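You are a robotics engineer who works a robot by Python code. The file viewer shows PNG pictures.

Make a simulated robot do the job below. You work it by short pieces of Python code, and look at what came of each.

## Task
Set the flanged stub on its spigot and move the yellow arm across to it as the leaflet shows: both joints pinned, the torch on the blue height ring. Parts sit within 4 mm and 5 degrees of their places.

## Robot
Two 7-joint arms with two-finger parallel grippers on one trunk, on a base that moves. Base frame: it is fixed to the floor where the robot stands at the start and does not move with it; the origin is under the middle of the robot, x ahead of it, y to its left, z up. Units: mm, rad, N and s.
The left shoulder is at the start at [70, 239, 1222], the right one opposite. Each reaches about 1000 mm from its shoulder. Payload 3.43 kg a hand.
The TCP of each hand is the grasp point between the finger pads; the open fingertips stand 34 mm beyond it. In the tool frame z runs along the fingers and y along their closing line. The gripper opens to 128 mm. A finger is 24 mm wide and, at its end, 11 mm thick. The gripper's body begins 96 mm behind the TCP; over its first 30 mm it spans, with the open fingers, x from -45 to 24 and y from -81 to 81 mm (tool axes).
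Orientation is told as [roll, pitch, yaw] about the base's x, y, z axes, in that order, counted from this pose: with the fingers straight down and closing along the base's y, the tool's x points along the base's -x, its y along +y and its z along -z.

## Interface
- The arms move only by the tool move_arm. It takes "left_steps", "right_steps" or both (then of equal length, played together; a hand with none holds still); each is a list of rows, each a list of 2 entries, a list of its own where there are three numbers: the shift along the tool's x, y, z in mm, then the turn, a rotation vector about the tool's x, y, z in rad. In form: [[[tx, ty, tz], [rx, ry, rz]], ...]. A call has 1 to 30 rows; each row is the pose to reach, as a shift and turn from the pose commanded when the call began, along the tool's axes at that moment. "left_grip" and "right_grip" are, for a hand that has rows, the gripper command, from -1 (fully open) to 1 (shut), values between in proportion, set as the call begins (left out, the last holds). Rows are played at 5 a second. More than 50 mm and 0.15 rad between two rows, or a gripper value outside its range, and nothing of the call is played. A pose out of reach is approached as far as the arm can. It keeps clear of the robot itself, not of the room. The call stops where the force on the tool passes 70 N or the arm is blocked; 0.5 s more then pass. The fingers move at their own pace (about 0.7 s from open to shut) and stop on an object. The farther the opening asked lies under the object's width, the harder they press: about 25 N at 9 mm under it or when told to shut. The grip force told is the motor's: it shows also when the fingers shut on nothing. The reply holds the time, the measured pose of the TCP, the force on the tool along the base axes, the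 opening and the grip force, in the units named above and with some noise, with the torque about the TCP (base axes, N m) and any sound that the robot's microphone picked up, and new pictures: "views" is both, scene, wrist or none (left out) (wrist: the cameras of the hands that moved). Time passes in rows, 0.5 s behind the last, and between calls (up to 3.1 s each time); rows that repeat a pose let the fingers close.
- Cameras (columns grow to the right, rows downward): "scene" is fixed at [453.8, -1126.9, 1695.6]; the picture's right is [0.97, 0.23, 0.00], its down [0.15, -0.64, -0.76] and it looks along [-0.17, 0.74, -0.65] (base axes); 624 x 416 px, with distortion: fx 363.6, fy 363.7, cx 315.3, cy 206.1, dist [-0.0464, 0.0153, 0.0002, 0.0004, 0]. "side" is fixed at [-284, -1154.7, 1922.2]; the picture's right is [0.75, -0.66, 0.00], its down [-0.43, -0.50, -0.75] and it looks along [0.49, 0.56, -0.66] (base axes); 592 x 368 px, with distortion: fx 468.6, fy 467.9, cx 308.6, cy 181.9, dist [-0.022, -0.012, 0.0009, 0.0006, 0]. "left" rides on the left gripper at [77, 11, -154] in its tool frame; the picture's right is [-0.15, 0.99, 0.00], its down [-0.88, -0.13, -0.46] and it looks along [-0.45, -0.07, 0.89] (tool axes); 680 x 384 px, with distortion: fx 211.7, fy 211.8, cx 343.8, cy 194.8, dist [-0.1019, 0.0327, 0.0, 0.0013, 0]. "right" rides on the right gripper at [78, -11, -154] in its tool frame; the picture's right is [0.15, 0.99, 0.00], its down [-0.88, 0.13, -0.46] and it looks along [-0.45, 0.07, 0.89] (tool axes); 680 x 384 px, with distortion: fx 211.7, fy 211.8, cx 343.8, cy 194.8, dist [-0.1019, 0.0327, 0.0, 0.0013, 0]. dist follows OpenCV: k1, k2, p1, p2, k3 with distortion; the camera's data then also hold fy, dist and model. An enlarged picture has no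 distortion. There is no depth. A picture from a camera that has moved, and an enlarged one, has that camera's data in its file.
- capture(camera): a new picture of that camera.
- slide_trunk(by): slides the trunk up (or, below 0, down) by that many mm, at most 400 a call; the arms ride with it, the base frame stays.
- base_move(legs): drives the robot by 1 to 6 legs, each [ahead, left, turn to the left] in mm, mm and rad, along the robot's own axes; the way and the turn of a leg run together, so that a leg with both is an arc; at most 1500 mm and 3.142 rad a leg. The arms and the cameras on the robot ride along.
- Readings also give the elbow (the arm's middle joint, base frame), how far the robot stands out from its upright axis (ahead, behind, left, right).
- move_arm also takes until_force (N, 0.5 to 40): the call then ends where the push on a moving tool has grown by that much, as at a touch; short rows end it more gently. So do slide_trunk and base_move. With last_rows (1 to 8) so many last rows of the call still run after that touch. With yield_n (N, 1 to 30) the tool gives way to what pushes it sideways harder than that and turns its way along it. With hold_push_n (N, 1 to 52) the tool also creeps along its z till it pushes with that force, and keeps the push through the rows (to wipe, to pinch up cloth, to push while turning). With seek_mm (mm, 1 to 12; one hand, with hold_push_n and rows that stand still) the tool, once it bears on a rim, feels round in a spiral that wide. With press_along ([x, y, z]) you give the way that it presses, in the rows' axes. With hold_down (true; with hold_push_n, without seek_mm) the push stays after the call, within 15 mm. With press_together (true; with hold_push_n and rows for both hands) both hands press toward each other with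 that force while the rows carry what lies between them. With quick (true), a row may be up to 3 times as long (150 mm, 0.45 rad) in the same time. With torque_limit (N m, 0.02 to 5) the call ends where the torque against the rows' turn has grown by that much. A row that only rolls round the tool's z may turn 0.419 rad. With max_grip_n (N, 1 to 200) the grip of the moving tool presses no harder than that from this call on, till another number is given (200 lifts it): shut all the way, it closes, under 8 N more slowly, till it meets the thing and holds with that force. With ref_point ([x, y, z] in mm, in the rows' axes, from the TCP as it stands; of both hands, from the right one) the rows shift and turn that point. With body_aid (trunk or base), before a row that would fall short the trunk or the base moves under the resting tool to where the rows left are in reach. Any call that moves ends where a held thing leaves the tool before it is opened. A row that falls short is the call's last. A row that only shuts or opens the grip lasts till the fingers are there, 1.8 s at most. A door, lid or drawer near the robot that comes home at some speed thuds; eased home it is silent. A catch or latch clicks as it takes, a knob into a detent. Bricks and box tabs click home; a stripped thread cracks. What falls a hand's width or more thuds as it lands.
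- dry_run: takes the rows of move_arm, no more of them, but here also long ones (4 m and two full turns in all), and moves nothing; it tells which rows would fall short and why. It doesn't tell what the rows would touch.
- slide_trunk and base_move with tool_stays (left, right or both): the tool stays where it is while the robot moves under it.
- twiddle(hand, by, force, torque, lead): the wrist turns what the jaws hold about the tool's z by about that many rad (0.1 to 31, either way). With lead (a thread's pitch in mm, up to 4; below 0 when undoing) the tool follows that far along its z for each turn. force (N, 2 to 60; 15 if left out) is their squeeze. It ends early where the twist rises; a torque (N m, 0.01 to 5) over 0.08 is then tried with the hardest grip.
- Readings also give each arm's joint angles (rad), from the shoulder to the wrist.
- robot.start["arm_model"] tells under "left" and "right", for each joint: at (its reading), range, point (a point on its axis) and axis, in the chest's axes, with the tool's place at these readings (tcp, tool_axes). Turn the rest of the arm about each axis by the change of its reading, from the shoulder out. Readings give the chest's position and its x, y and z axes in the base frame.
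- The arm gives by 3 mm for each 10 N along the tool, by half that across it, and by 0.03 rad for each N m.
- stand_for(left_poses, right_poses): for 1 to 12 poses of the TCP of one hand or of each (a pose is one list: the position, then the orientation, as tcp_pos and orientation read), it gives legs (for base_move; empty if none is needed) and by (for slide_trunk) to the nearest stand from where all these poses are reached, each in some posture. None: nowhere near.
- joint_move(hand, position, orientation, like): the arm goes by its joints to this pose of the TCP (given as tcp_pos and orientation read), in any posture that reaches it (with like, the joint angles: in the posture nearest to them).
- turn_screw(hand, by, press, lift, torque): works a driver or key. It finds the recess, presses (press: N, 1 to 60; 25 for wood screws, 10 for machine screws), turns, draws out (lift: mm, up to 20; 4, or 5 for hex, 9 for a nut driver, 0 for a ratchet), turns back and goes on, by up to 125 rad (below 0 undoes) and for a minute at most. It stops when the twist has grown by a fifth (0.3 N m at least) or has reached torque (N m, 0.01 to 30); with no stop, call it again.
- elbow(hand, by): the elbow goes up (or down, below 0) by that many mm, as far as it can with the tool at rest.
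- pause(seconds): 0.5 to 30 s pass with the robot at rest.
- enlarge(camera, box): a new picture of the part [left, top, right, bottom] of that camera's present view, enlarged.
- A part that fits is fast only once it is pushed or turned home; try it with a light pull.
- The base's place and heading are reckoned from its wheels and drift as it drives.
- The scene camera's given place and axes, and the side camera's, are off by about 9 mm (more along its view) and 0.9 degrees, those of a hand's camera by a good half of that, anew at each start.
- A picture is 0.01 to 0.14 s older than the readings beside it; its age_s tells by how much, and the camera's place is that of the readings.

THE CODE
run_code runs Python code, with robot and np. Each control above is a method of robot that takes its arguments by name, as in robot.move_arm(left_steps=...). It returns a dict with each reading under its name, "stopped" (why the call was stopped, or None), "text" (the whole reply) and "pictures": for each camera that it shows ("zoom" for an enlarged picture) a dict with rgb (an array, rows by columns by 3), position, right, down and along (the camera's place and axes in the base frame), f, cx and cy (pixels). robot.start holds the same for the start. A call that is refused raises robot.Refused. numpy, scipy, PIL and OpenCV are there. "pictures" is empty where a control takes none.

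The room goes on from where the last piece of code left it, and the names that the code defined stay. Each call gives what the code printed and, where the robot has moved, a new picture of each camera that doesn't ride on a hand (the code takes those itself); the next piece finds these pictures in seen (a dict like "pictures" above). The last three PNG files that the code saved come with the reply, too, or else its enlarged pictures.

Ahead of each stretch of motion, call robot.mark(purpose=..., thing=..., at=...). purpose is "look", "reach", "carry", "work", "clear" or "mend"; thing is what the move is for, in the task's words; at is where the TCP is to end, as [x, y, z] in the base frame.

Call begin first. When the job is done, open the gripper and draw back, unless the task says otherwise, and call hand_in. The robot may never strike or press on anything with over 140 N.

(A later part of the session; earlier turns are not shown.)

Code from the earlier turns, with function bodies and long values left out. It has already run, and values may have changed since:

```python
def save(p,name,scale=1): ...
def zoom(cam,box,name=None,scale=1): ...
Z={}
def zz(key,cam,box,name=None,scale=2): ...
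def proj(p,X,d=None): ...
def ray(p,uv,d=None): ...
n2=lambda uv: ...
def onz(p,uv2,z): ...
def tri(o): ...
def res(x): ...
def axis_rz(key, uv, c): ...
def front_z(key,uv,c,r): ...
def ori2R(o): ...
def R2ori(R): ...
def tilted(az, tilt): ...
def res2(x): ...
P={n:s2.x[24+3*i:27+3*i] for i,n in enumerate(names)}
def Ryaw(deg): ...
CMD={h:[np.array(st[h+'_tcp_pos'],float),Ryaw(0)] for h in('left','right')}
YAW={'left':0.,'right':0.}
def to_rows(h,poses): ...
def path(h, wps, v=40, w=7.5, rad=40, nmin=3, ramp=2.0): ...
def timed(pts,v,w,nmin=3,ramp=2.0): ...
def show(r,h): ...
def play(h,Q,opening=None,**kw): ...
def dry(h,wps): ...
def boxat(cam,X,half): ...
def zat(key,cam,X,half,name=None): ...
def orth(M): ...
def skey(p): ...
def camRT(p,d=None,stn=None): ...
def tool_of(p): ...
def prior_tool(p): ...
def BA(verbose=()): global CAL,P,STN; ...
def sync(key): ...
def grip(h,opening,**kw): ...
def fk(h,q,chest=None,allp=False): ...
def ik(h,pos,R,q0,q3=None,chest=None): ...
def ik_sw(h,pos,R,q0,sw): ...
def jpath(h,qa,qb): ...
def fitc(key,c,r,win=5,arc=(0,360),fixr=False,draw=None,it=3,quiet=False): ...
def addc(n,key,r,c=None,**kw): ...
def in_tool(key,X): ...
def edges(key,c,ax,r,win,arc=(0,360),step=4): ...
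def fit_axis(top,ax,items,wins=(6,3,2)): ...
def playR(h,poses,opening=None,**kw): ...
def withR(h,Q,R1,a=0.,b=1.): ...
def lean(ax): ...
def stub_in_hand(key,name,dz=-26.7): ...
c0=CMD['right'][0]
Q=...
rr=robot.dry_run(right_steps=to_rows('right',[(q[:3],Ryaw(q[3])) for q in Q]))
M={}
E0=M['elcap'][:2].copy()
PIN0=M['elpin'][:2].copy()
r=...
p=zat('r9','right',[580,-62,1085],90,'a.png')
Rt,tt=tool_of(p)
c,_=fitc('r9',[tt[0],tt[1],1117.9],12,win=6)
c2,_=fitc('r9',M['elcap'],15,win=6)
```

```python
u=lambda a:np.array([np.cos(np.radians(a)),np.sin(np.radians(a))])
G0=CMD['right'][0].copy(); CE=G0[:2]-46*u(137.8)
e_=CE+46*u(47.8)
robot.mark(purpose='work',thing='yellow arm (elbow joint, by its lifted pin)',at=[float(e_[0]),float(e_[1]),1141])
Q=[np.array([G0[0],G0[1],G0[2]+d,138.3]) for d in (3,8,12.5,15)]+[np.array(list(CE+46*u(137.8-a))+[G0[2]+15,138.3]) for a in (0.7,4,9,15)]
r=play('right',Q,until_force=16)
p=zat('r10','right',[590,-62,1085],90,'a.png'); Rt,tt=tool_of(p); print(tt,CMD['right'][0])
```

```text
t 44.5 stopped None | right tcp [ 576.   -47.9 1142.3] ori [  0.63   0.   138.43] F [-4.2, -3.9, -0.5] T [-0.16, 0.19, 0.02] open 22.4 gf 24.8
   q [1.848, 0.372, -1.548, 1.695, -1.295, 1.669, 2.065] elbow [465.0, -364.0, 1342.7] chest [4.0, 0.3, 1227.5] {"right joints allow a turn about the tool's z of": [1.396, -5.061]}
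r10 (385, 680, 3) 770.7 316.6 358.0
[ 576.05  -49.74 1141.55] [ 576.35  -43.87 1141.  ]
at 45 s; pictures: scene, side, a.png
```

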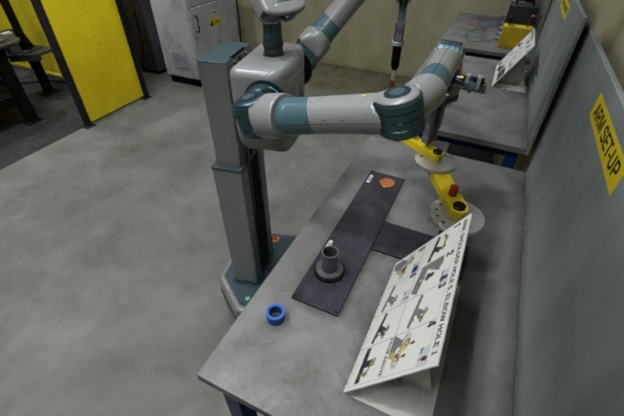

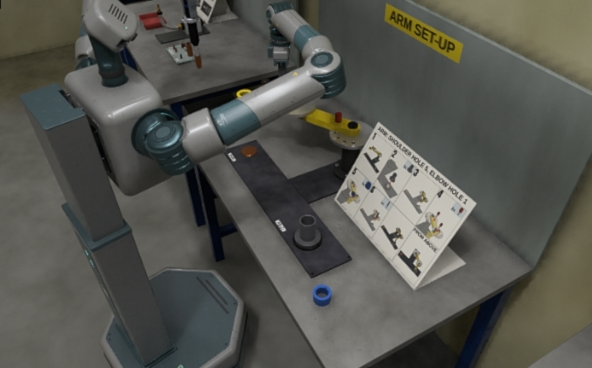

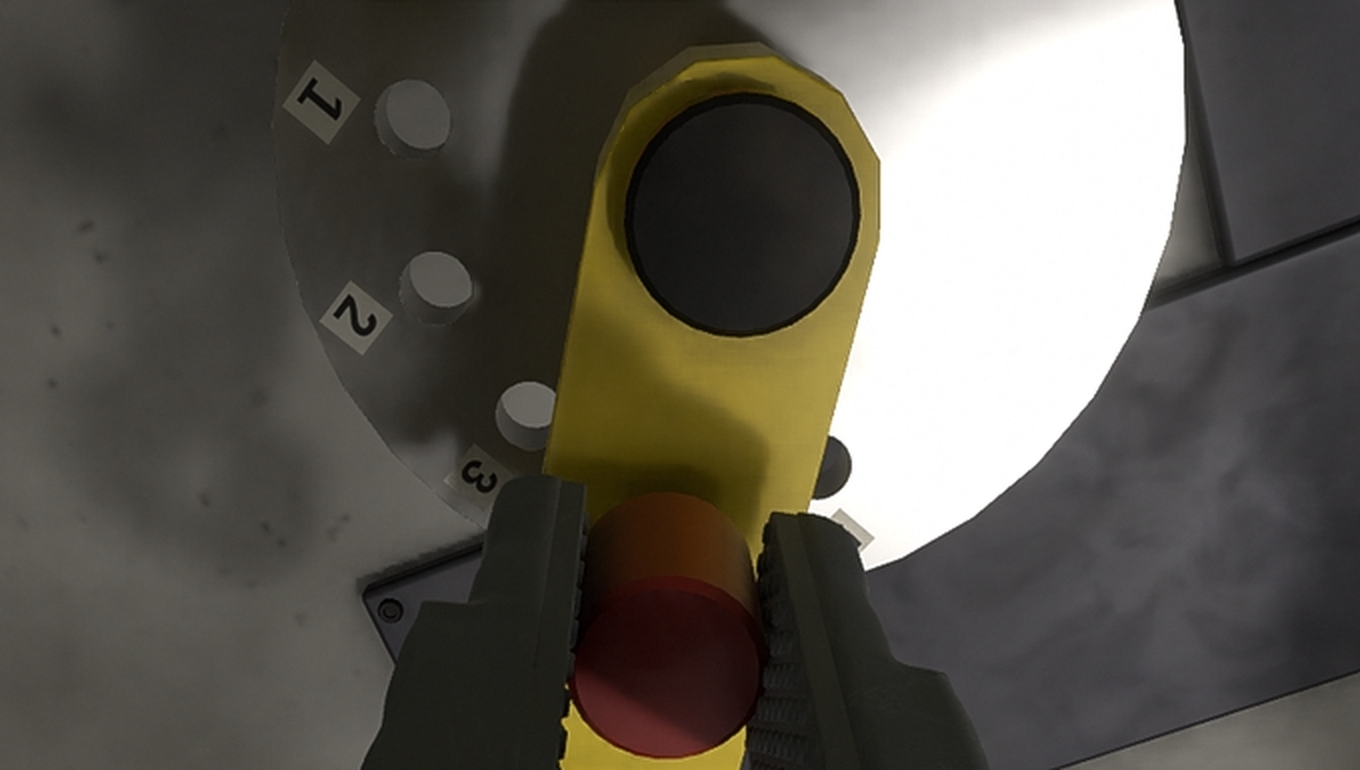

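```python
def ang(d): return float(np.degrees(np.arctan2(d[1],d[0])))
for k,scr,cap,h1,h2,e1,e2 in [('r9',(366,555),(735,172),(384,80),(415,257),((577,130),(546,405)),((884,200),(833,445))),('r10',(390,611),(742,214),(412,119),(435,288),((592,190),(545,465)),((879,240),(813,508)))]:
    off=onz(Z[k],scr,P['scrC'][2])-P['scrC']; print(k,'screw off',off)
    c,_=fitc(k,onz(Z[k],cap,1094.6),15,win=3); a,_=fitc(k,onz(Z[k],h1,1062.6),5.45,win=2); b,_=fitc(k,onz(Z[k],h2,1062.6),5.45,win=2)
    print('  cap shift',c[:2]-E0,'holes',ang(a-c),ang(b-c),'link',[ang(onz(Z[k],e[1],1089)-onz(Z[k],e[0],1089)) for e in (e1,e2)])
c,_=fitc('r10',[tt[0],tt[1],tt[2]-8.4],12,win=6); print('pin in tool',Rt.T@(c-tt))
zat('sc11','scene',[590,-62,1085],52,'a.png'); zat('l5','left',[590,-62,1085],57,'b.png');zat('sd11','side',[640,-220,1050],50,'c.png');
```

```text
r9 screw off [122.9  -25.86   0.  ]
r9 c [ 601.49  -83.38 1094.6 ] r 14.94 n 121 / 120 med 0.03
r9 c [ 632.29  -49.18 1062.6 ] r 5.41 n 116 / 120 med 0.07
r9 c [ 611.07  -38.41 1062.6 ] r 5.45 n 114 / 120 med 0.11
  cap shift [ 0.31 -0.8 ] holes 47.9896048564462 77.96341526744934 link [138.97430410290704, 138.73690851178756]
r10 screw off [122.31 -26.92   0.  ]
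r10 c [ 607.57  -82.1  1094.6 ] r 14.92 n 121 / 120 med 0.05
r10 c [ 639.42  -48.86 1062.6 ] r 5.35 n 113 / 120 med 0.08
r10 c [ 618.48  -37.53 1062.6 ] r 5.42 n 112 / 120 med 0.06
  cap shift [6.4  0.48] holes 46.22916335221587 76.25139413864173 link [136.00923603777096, 136.55502784531316]
r10 c [ 575.46  -49.29 1133.15] r 11.92 n 108 / 120 med 0.05
pin in tool [-0.76 -0.03  8.4 ]
sc11 (414, 624, 3) 2118.2 -373.9 536.7
l5 (385, 680, 3) 1142.9 1011.2 64.2
sd11 (373, 592, 3) 2770.6 163.2 553.5
at 45 s; pictures: a.png, b.png, c.png
```

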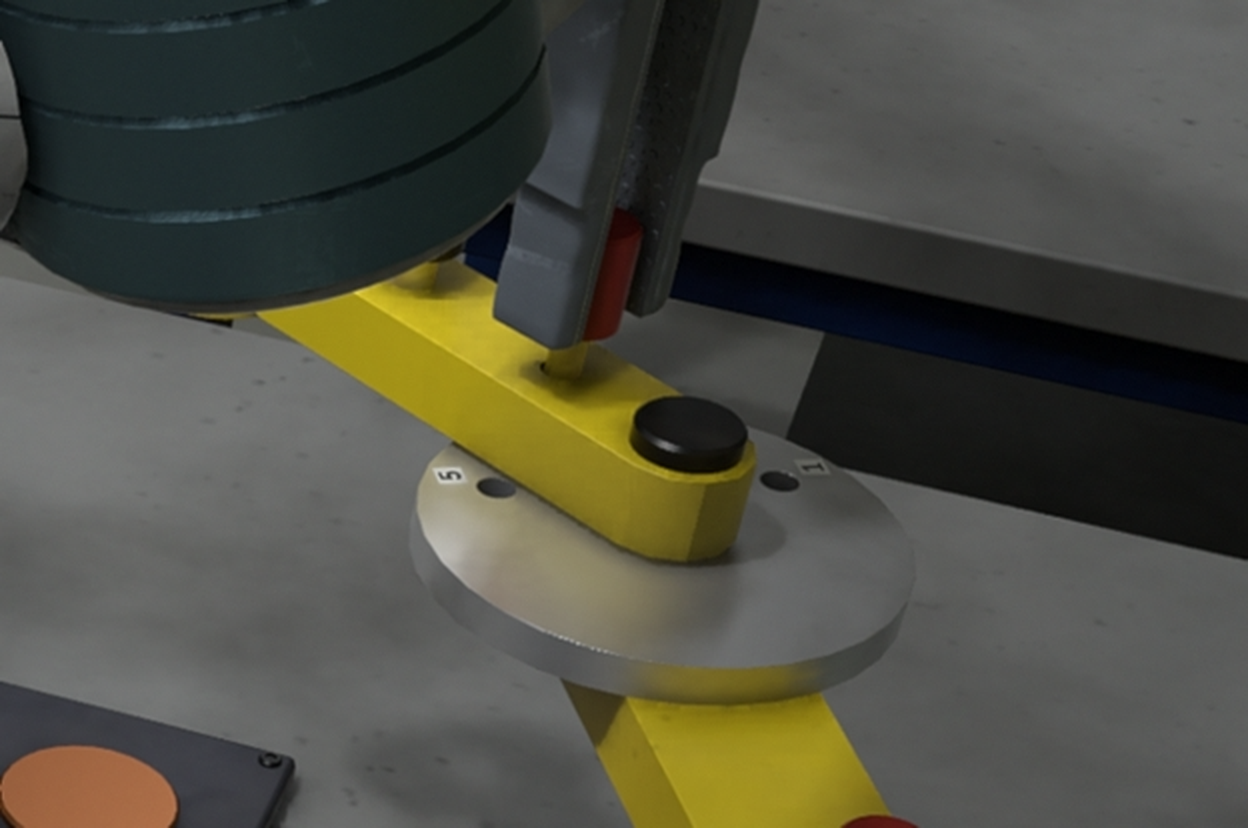

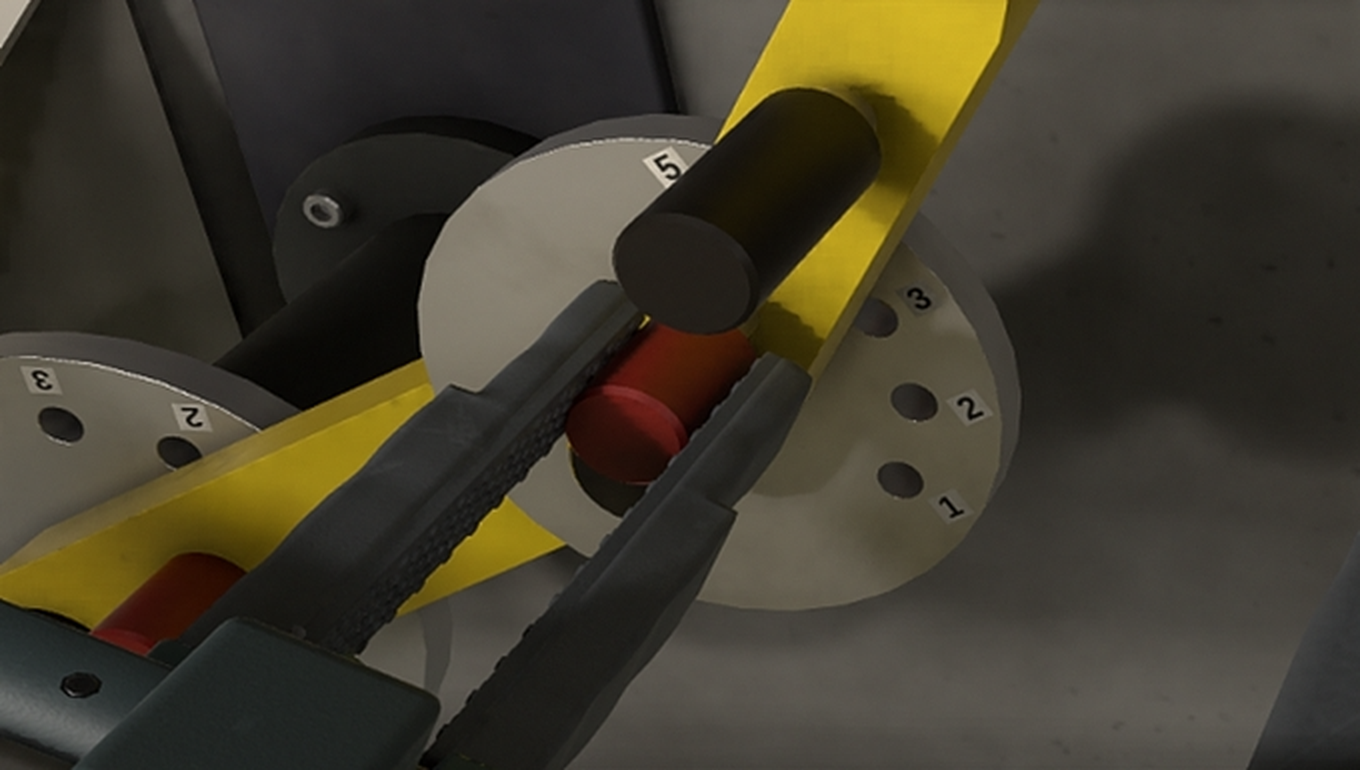

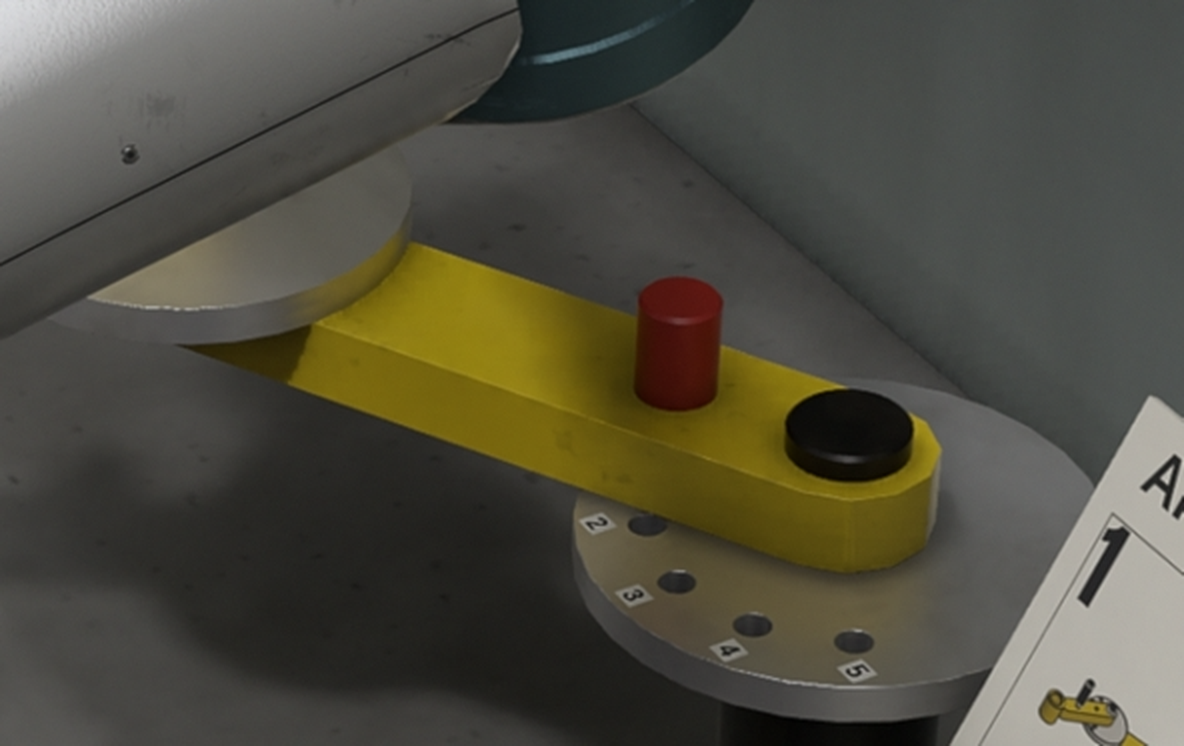

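```python
CE2=CE+np.array([6.7,2.2]); e_=CE2+46*u(45)
robot.mark(purpose='work',thing='yellow arm (elbow joint, by its lifted pin)',at=[float(e_[0]),float(e_[1]),1142])
A=list(np.linspace(128,52,14))+[47.5,45.5]
Q=[np.array(list(CE2+(46+(1.2 if i==0 else 0.5 if i==1 else 0))*u(a))+[G0[2]+16,138.3]) for i,a in enumerate(A)]
r=play('right',Q,until_force=16)
p=zat('r11','right',[615,-62,1085],100,'a.png'); Rt,tt=tool_of(p); print(tt,CMD['right'][0])
zat('l6','left',[620,-20,1085],90,'b.png');zat('sc12','scene',[650,-40,1085],52,'c.png');
```

```text
t 48.2 stopped None | right tcp [ 639.2  -46.8 1143.4] ori [  0.06  -0.57 138.54] F [-3.9, 3.1, -1.4] T [0.2, 0.26, 0.02] open 22.4 gf 24.7
   q [1.827, 0.319, -1.557, 1.461, -1.33, 1.686, 1.883] elbow [474.3, -342.0, 1336.2] chest [4.9, 2.0, 1227.8] {"right joints allow a turn about the tool's z of": [1.571, -4.887]}
r11 (385, 680, 3) 692.4 245.2 245.0
[ 640.71  -48.82 1143.37] [ 640.21  -47.53 1142.  ]
l6 (385, 680, 3) 736.5 707.1 78.6
sc12 (414, 624, 3) 2113.2 -478.8 542.3
at 48 s; pictures: scene, side, a.png, b.png, c.png
```

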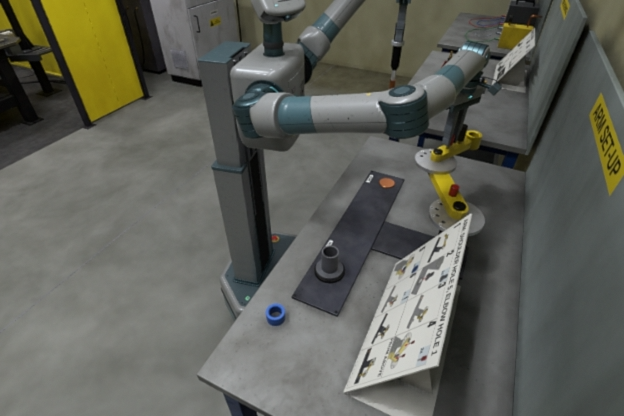

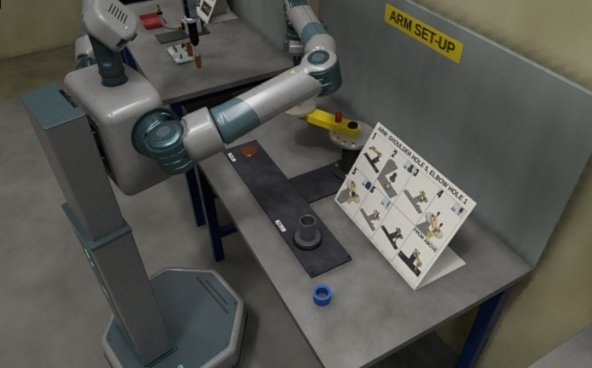

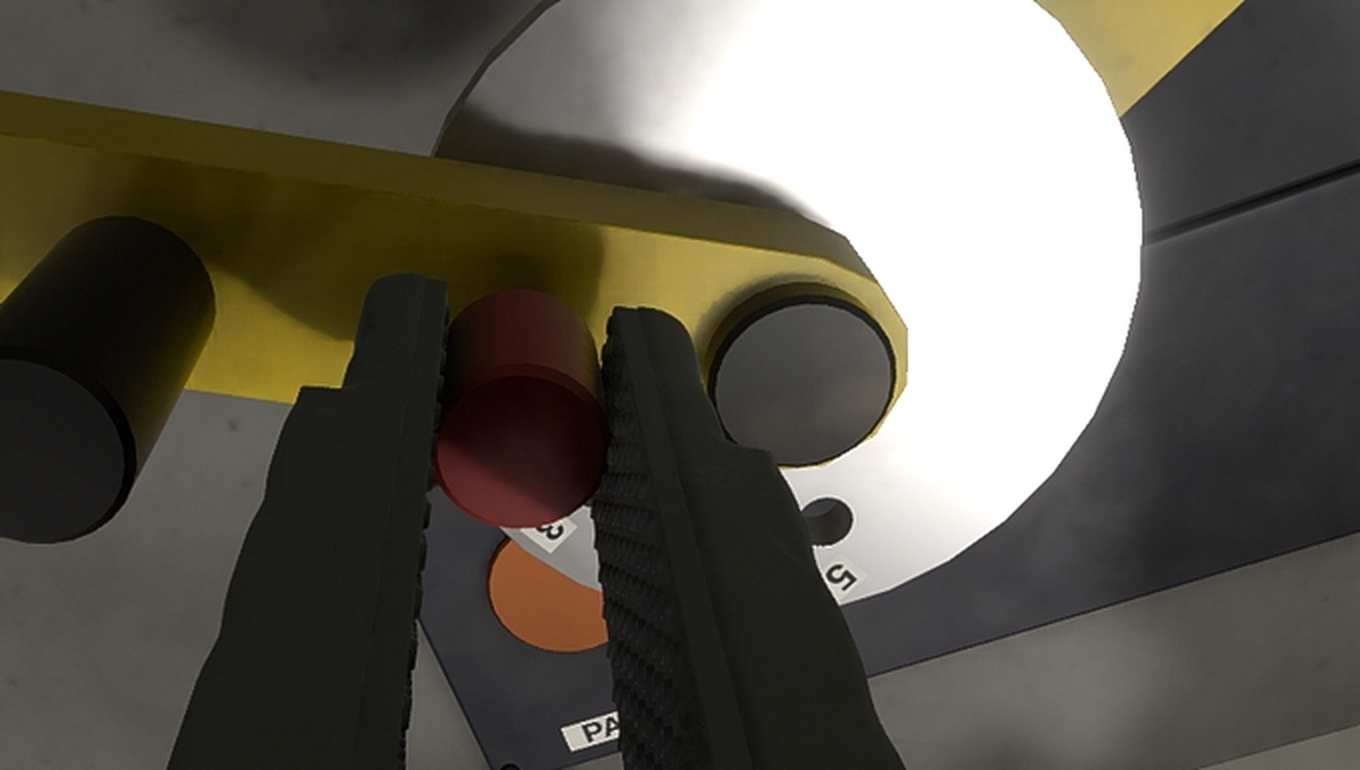

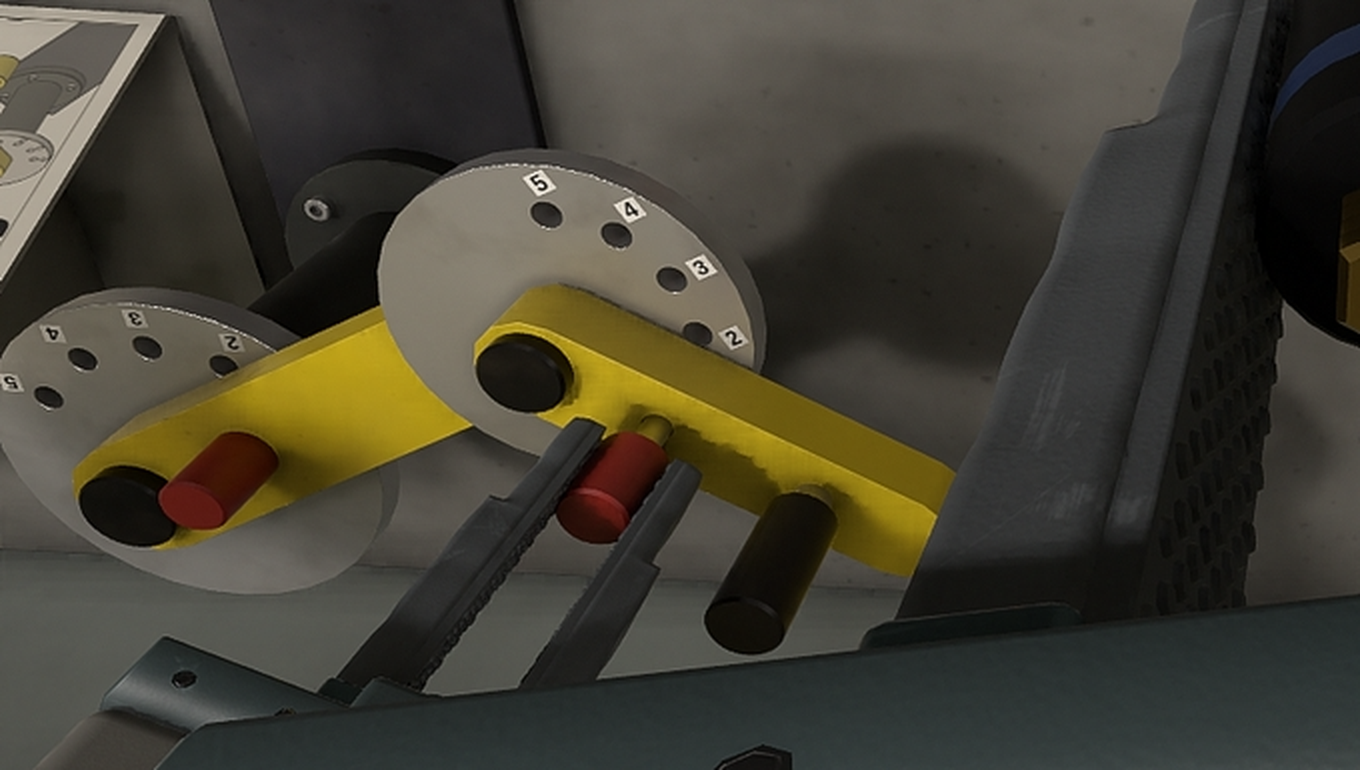

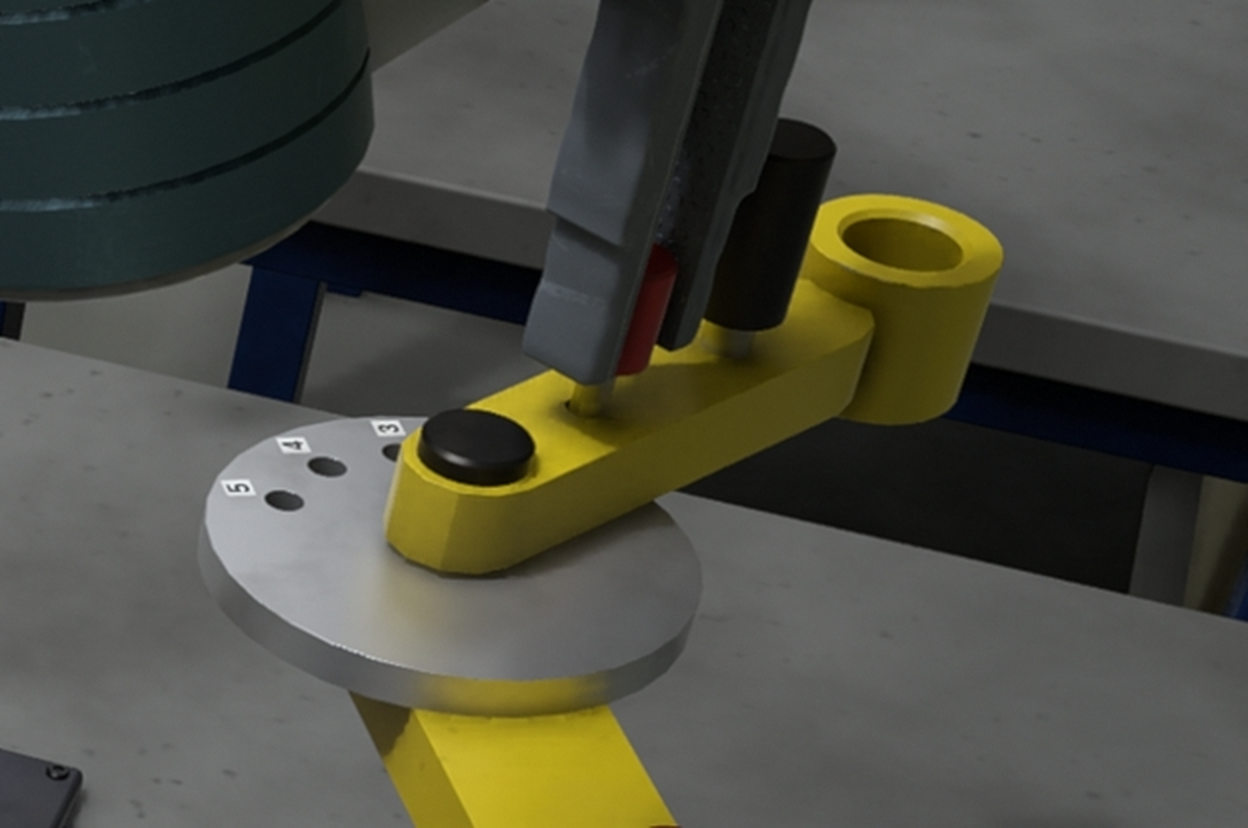

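```python
print(P['handle'])
k='l6'
s_,_=fitc(k,onz(Z[k],(128,511),1056),17.5,win=3,arc=(-110,30),fixr=True); e_,_=fitc(k,onz(Z[k],(522,377),1094.6),15,win=3,arc=(-110,50),fixr=True); h_,_=fitc(k,onz(Z[k],(745,625),1151.7),12.7,win=3,arc=(-110,50),fixr=True)
hs=[fitc(k,onz(Z[k],uv,1062.6),5.45,win=2,quiet=True)[0] for uv in [(547,214),(617,235),(672,279)]]
ss=[fitc(k,onz(Z[k],uv,1023.6),5.5,win=2,quiet=True)[0] for uv in [(147,347),(82,359),(48,397)]]
print('upper',ang(e_-s_),np.linalg.norm((e_-s_)[:2]),'fore',ang(h_-e_),np.linalg.norm((h_-e_)[:2]),'holes',[ang(h-e_) for h in hs],[ang(h-s_) for h in ss],[h-P[n] for h,n in zip(ss,('sh3','sh4','sh5'))])
p=zat('r11b','right',[670,-10,1085],150,'a.png'); k='r11b'
e2,_=fitc('r11',onz(Z['r11'],(802,380),1094.6),15,win=3); h5,_=fitc('r11',onz(Z['r11'],(826,521),1062.6),5.45,win=2,fixr=True)
hh,_=fitc(k,list(e2[:2]+180*u(ang(h_-e_)))+[1098.5],27,win=6,draw='b.png')
print('right: fore',ang(hh-e2),np.linalg.norm((hh-e2)[:2]),'h5',ang(h5-e2),'edge',ang(onz(Z['r11'],(0,133),1089)-onz(Z['r11'],(790,251),1089)))
c,_=fitc('r11',[tt[0],tt[1],tt[2]-8.4],12,win=6); print('pin in tool',Rt.T@(c-tt),'pin angle',ang(c-e2),np.linalg.norm((c-e2)[:2]))
```

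```text
[ 523.09  -12.54 1152.76]
l6 c [ 669.04 -293.85 1056.  ] r 17.5 n 42 / 47 med 0.22
l6 c [ 606.39  -81.18 1094.6 ] r 15.0 n 52 / 54 med 0.15
l6 c [ 676.67   -3.15 1151.7 ] r 12.7 n 54 / 54 med 0.15
upper 106.41382371524372 221.6971188634483 fore 47.99308955029892 105.01464639665235 holes [165.82428894450499, 136.07666533492025, 106.39365794970077] [165.76164102393406, -164.8292727870991, -134.84542501508153] [array([-1.77,  0.59,  0.05]), array([-1.8 ,  0.58, -0.02]), array([-1.85,  0.72,  0.02])]
r11b (385, 680, 3) 442.3 439.4 262.8
r11 c [ 608.8   -81.71 1094.6 ] r 14.92 n 103 / 120 med 0.07
r11 c [ 564.74  -70.74 1062.6 ] r 5.45 n 97 / 120 med 0.09
r11b c [ 728.92   52.57 1098.5 ] r 26.86 n 115 / 120 med 0.09
right: fore 48.187090070133834 180.16539368157382 h5 166.02027819422668 edge 48.37328856860831
r11 c [ 640.2   -48.18 1134.97] r 11.95 n 104 / 120 med 0.06
pin in tool [-0.74 -0.15  8.41] pin angle 46.88698305988603 45.93538142667161
at 48 s; pictures: a.png, b.png
```

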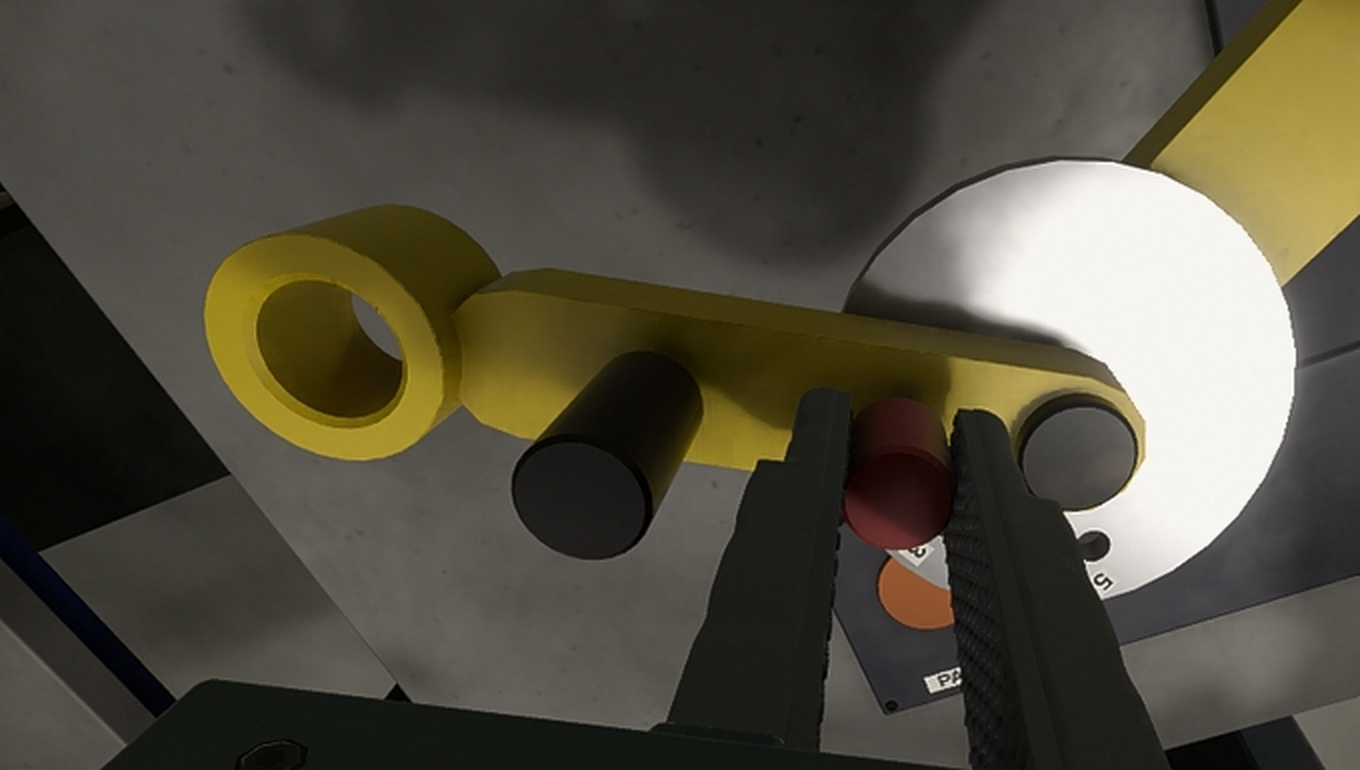

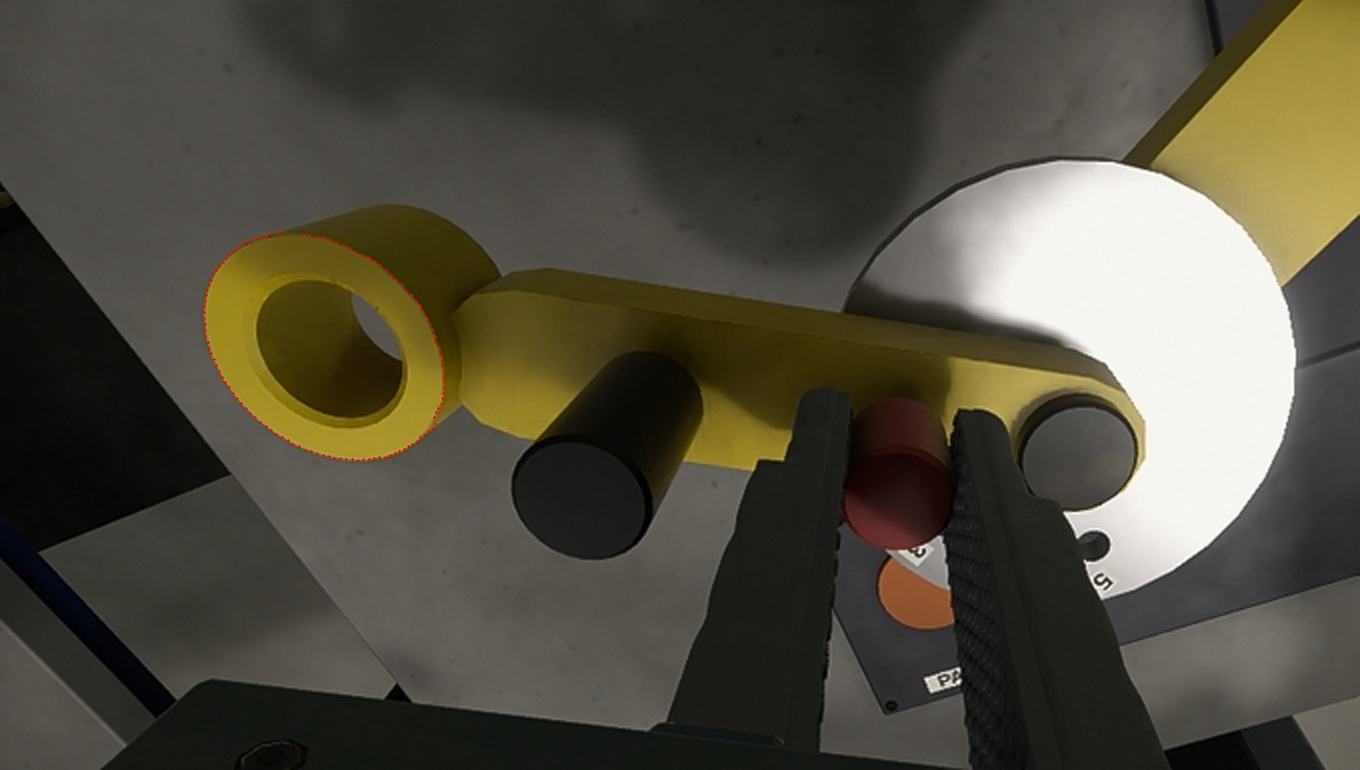

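```python
z1=G0[2]+16
Q=[np.array(list(CE2+46*u(a))+[z1,138.3]) for a in (44.4,43.6)]
r=play('right',Q)
def elbow_state(key,fore,upper,E,half=150,name='a.png',ctr=None):
    p=zat(key,'right',ctr if ctr is not None else list(np.array(E)+80*u(fore))+[1085],half,name)
    e,_=fitc(key,list(E)+[1094.6],15,win=6); hh,_=fitc(key,list(e[:2]+180*u(fore))+[1098.5],27,win=6)
    print('fore',ang(hh-e),np.linalg.norm((hh-e)[:2]),'upper',ang(e-P['shcap']),'tool',tool_of(p)[1],np.degrees(R2ori(tool_of(p)[0]))); return e,hh
e2,hh=elbow_state('r12',46.5,106.2,(608.5,-81.3))
Rt,tt=tool_of(Z['r12']); pin=tt+Rt@np.array([-0.75,-0.1,8.4]); print('pin angle',ang(pin-e2))
if abs(ang(hh-e2)-46.2)<0.8:
    H4=CE2+46*u(136.2); B=CE2+46*u(46.5)
    robot.mark(purpose='carry',thing='elbow pin',at=[float(H4[0]),float(H4[1]),1100])
    Q1=[np.array(list(CE2+46*u(45.7))+[z1+1.5,138.3]),np.array(list(B)+[z1+8,138.3]),np.array(list(B)+[z1+18,138.3]),np.array(list(B)+[z1+28,138.3])]
    Q1+=[np.array(list(B+(H4-B)*f)+[z,138.3]) for f,z in [(0.08,1175),(0.3,1176),(0.6,1174),(0.85,1168),(0.98,1158),(1,1149),(1,1146)]]
    r=play('right',Q1)
    zat('r13','right',list(H4)+[1075],80,'a.png'); zat('l7','left',list(H4)+[1075],57,'b.png'); zat('sc13','scene',list(H4)+[1075],52,'c.png')
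```

```text
t 48.8 stopped None | right tcp [ 639.2  -48.1 1144.7] ori [  0.    -0.46 138.54] F [-4.0, 3.7, 0.5] T [0.22, 0.22, 0.0] open 22.4 gf 24.9
   q [1.827, 0.321, -1.557, 1.461, -1.332, 1.686, 1.881] elbow [474.2, -343.7, 1334.0] chest [5.0, 2.1, 1227.8] {"right joints allow a turn about the tool's z of": [1.571, -4.887]}
r12 (385, 680, 3) 443.7 409.4 267.5
r12 c [ 606.08  -81.68 1094.6 ] r 14.3 n 95 / 120 med 0.15
r12 c [ 730.54   50.58 1098.5 ] r 26.91 n 112 / 120 med 0.11
fore 46.742013381753544 181.61035075484585 upper 106.84036235032762 tool [ 639.83  -49.25 1144.17] [  0.01  -0.34 138.4 ]
pin angle 44.84928804797662
t 51.4 stopped None | right tcp [ 575.3  -51.4 1146.7] ori [ -0.06  -0.06 138.37] F [-0.1, -0.8, -1.1] T [0.0, 0.01, -0.02] open 22.4 gf 24.8
   q [1.852, 0.386, -1.536, 1.709, -1.297, 1.67, 2.068] elbow [462.9, -369.4, 1346.5] chest [3.5, 1.3, 1227.9] {"right joints allow a turn about the tool's z of": [1.396, -5.061]}
r13 (385, 680, 3) 876.6 331.1 319.4
l7 (385, 680, 3) 1150.3 991.5 109.9
sc13 (414, 624, 3) 2118.2 -338.2 536.7
at 51 s; pictures: scene, side, a.png, b.png, c.png
```

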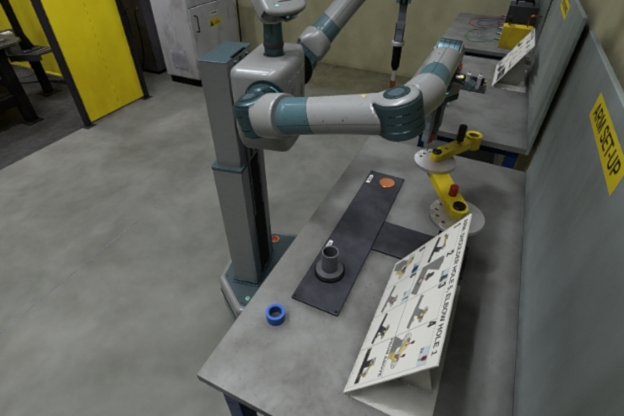

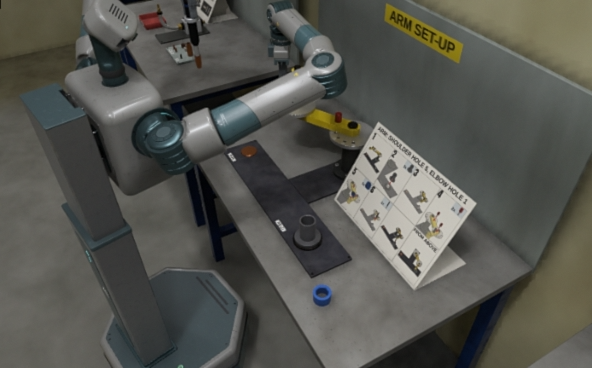

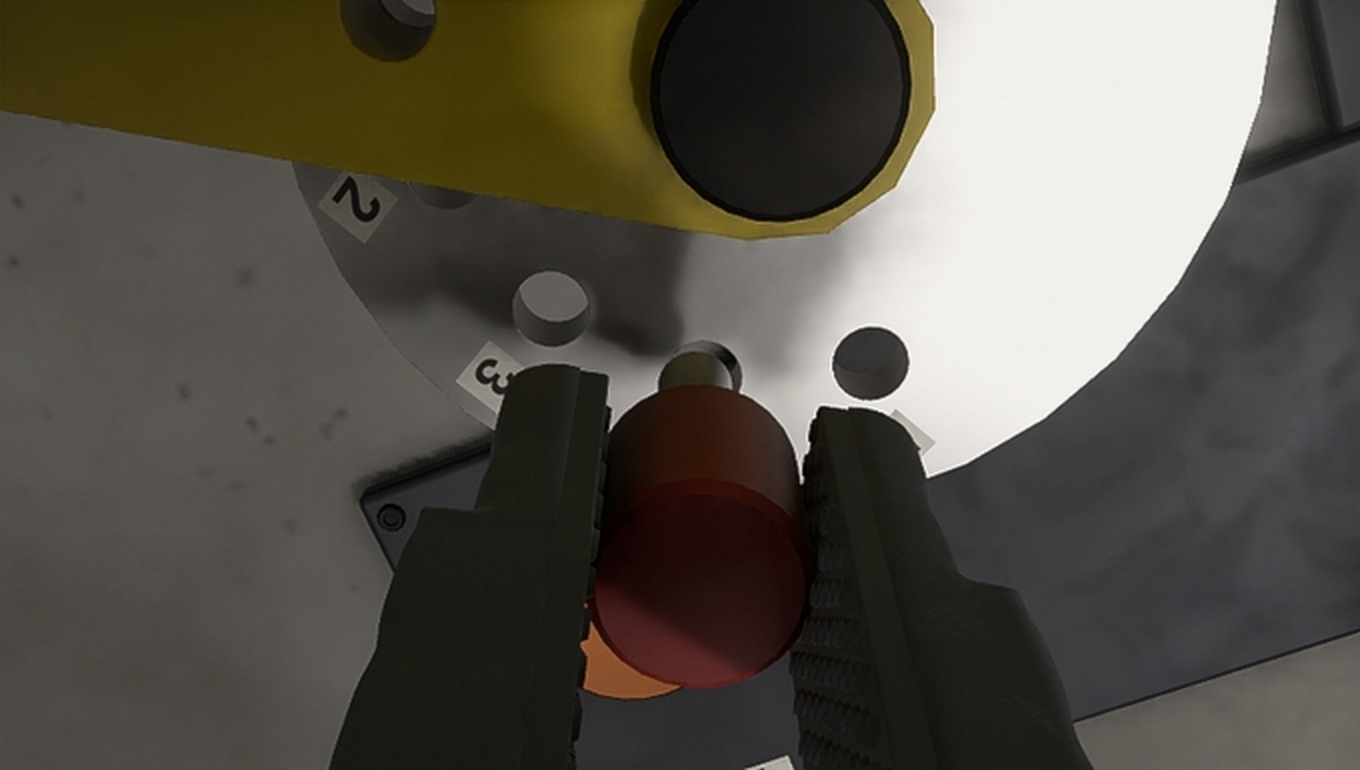

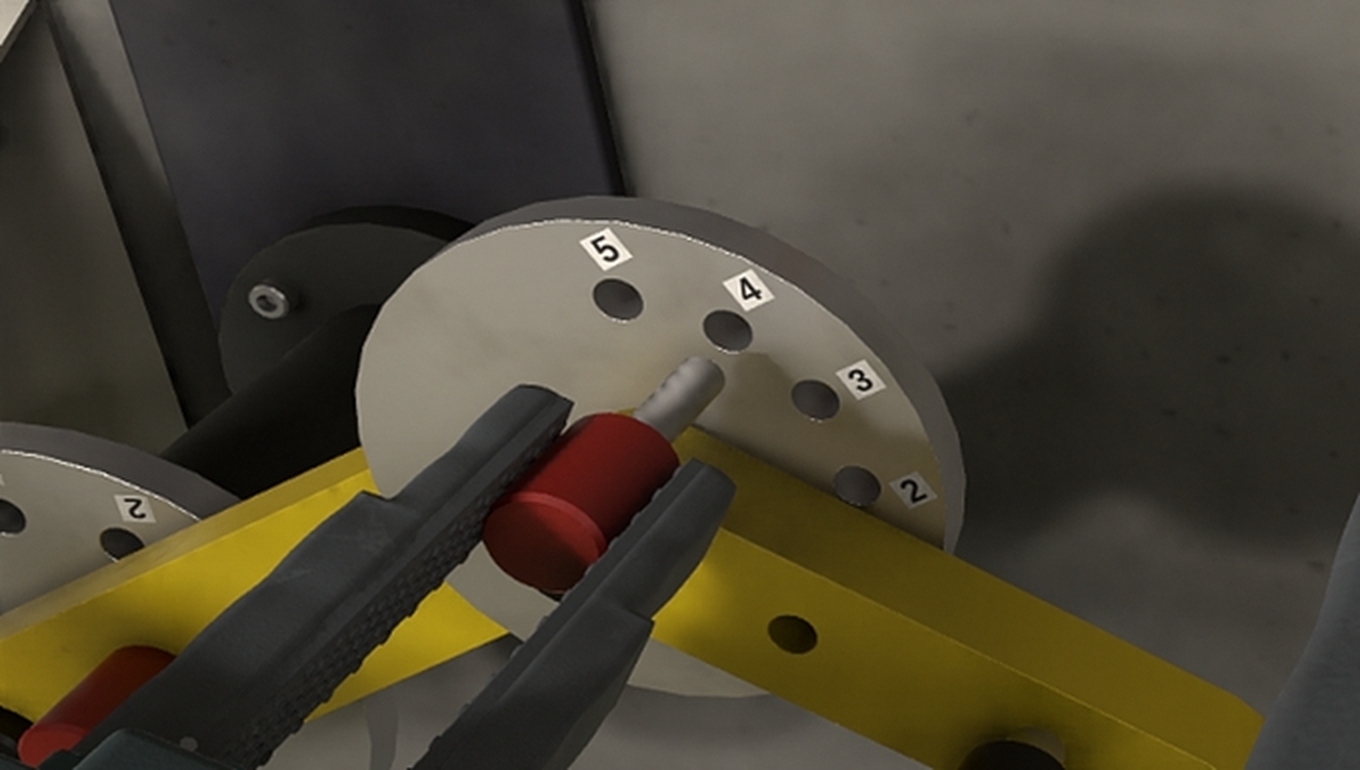

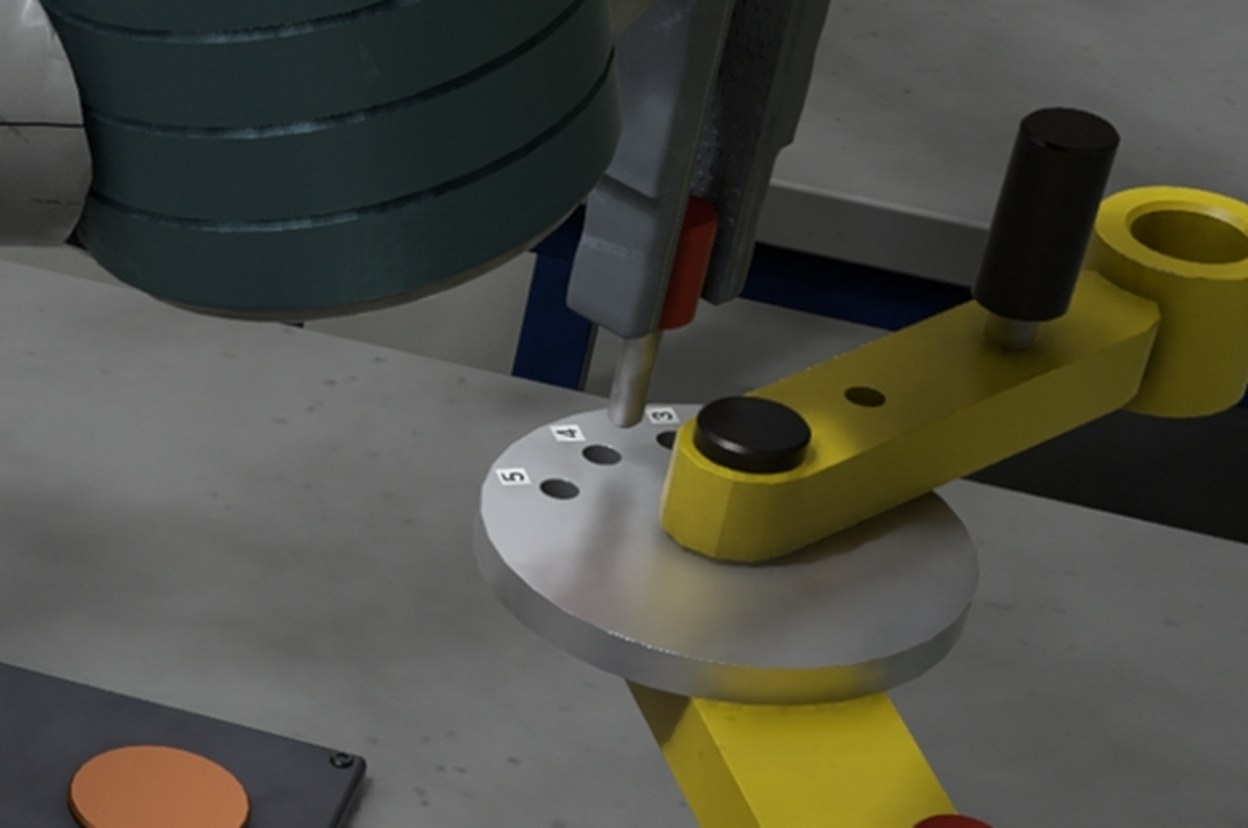

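```python
k='r13'; Rt,tt=tool_of(Z[k])
e,_=fitc(k,onz(Z[k],(781,92),1094.6),15,win=3); h3,_=fitc(k,onz(Z[k],(552,308),1062.6),5.45,win=2); h5,_=fitc(k,onz(Z[k],(870,363),1062.6),5.45,win=2)
lh,_=fitc(k,onz(Z[k],(389,8),1089),6,win=3)
h4=(h3+h5)/2+np.append(46*(1-np.cos(np.radians(30)))*u((ang(h3-e)+ang(h5-e))/2),0)
print('angles',ang(h3-e),ang(h5-e),'link hole',ang(lh-e),np.linalg.norm((lh-e)[:2]),'edge',ang(onz(Z[k],(0,111),1089)-onz(Z[k],(740,238),1089)),'upper',ang(e-P['shcap']))
print('h4 rel',h4-tt,Rt.T@(h4-tt))
c,_=fitc(k,[tt[0],tt[1],tt[2]-8.4],12,win=6); print('head top in tool',Rt.T@(c-tt))
c,_=fitc(k,[c[0],c[1],tt[2]-36],12,win=4,arc=(-100,20),fixr=True); print('head bottom in tool',Rt.T@(c-tt))
hole=tri({'l7':(728,331),'sc13':(601,455)}); tip=tri({'l7':(703,375),'sc13':(625,418)}); print(hole,tip,tip-hole)
c,_=fitc(k,onz(Z[k],(696,386),tt[2]-70),5,win=3,arc=(-110,30),fixr=True); print('tip in tool',Rt.T@(c-tt))
```

```text
r13 c [ 604.72  -81.84 1094.6 ] r 14.95 n 87 / 120 med 0.04
r13 c [ 591.54  -37.88 1062.6 ] r 5.4 n 114 / 120 med 0.05
r13 c [ 560.2  -71.5 1062.6] r 5.39 n 121 / 120 med 0.03
r13 c [ 636.16  -48.06 1089.  ] r 5.46 n 68 / 120 med 0.04
angles 106.69254248465938 166.92884524899517 link hole 47.05606551386383 46.14136622631672 edge 47.166672474663876 upper 107.19200513128854
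h4 rel [ -3.76   1.24 -84.49] [-3.85  1.68 84.48]
r13 c [ 574.66  -51.14 1138.69] r 11.93 n 108 / 120 med 0.06
head top in tool [-0.77 -0.1   8.4 ]
r13 c [ 575.03  -51.27 1111.09] r 12.0 n 40 / 40 med 0.05
head bottom in tool [-0.48 -0.22 36.  ]
[ 570.51  -49.9  1061.87] [ 574.33  -50.68 1074.8 ] [ 3.82 -0.78 12.93]
r13 c [ 575.08  -51.32 1077.09] r 5.0 n 48 / 47 med 0.05
tip in tool [-0.49 -0.17 70.  ]
at 51 s; pictures: none, as the robot has not moved
```

```python
c0=CMD['right'][0].copy(); tx,ty=c0[0]-3.7,c0[1]+0.9
robot.mark(purpose='carry',thing='elbow pin',at=[float(tx),float(ty),1099.5])
Q=[np.array([tx,ty,z,138.3]) for z in (1143,1139,1134,1129,1124,1119,1114,1109,1104,1100.5,1099)]
r=play('right',Q,until_force=8)
zat('sc14','scene',list(H4)+[1075],52,'c.png'); zat('l8','left',[610,-150,1070],90,'b.png');
```

```text
t 54.0 stopped None | right tcp [ 572.9  -49.9 1100.8] ori [  0.06   0.06 138.37] F [-1.0, -2.8, -0.5] T [-0.07, 0.0, -0.03] open 22.4 gf 24.7
   q [1.803, 0.391, -1.587, 1.756, -1.351, 1.604, 2.094] elbow [471.5, -374.8, 1323.0] chest [3.8, 0.7, 1225.9] {"right joints allow a turn about the tool's z of": [0.873, -5.061]}
sc14 (414, 624, 3) 2118.2 -338.2 536.7
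l8 (385, 680, 3) 716.6 856.5 84.8
at 54 s; pictures: scene, side, c.png, b.png
```

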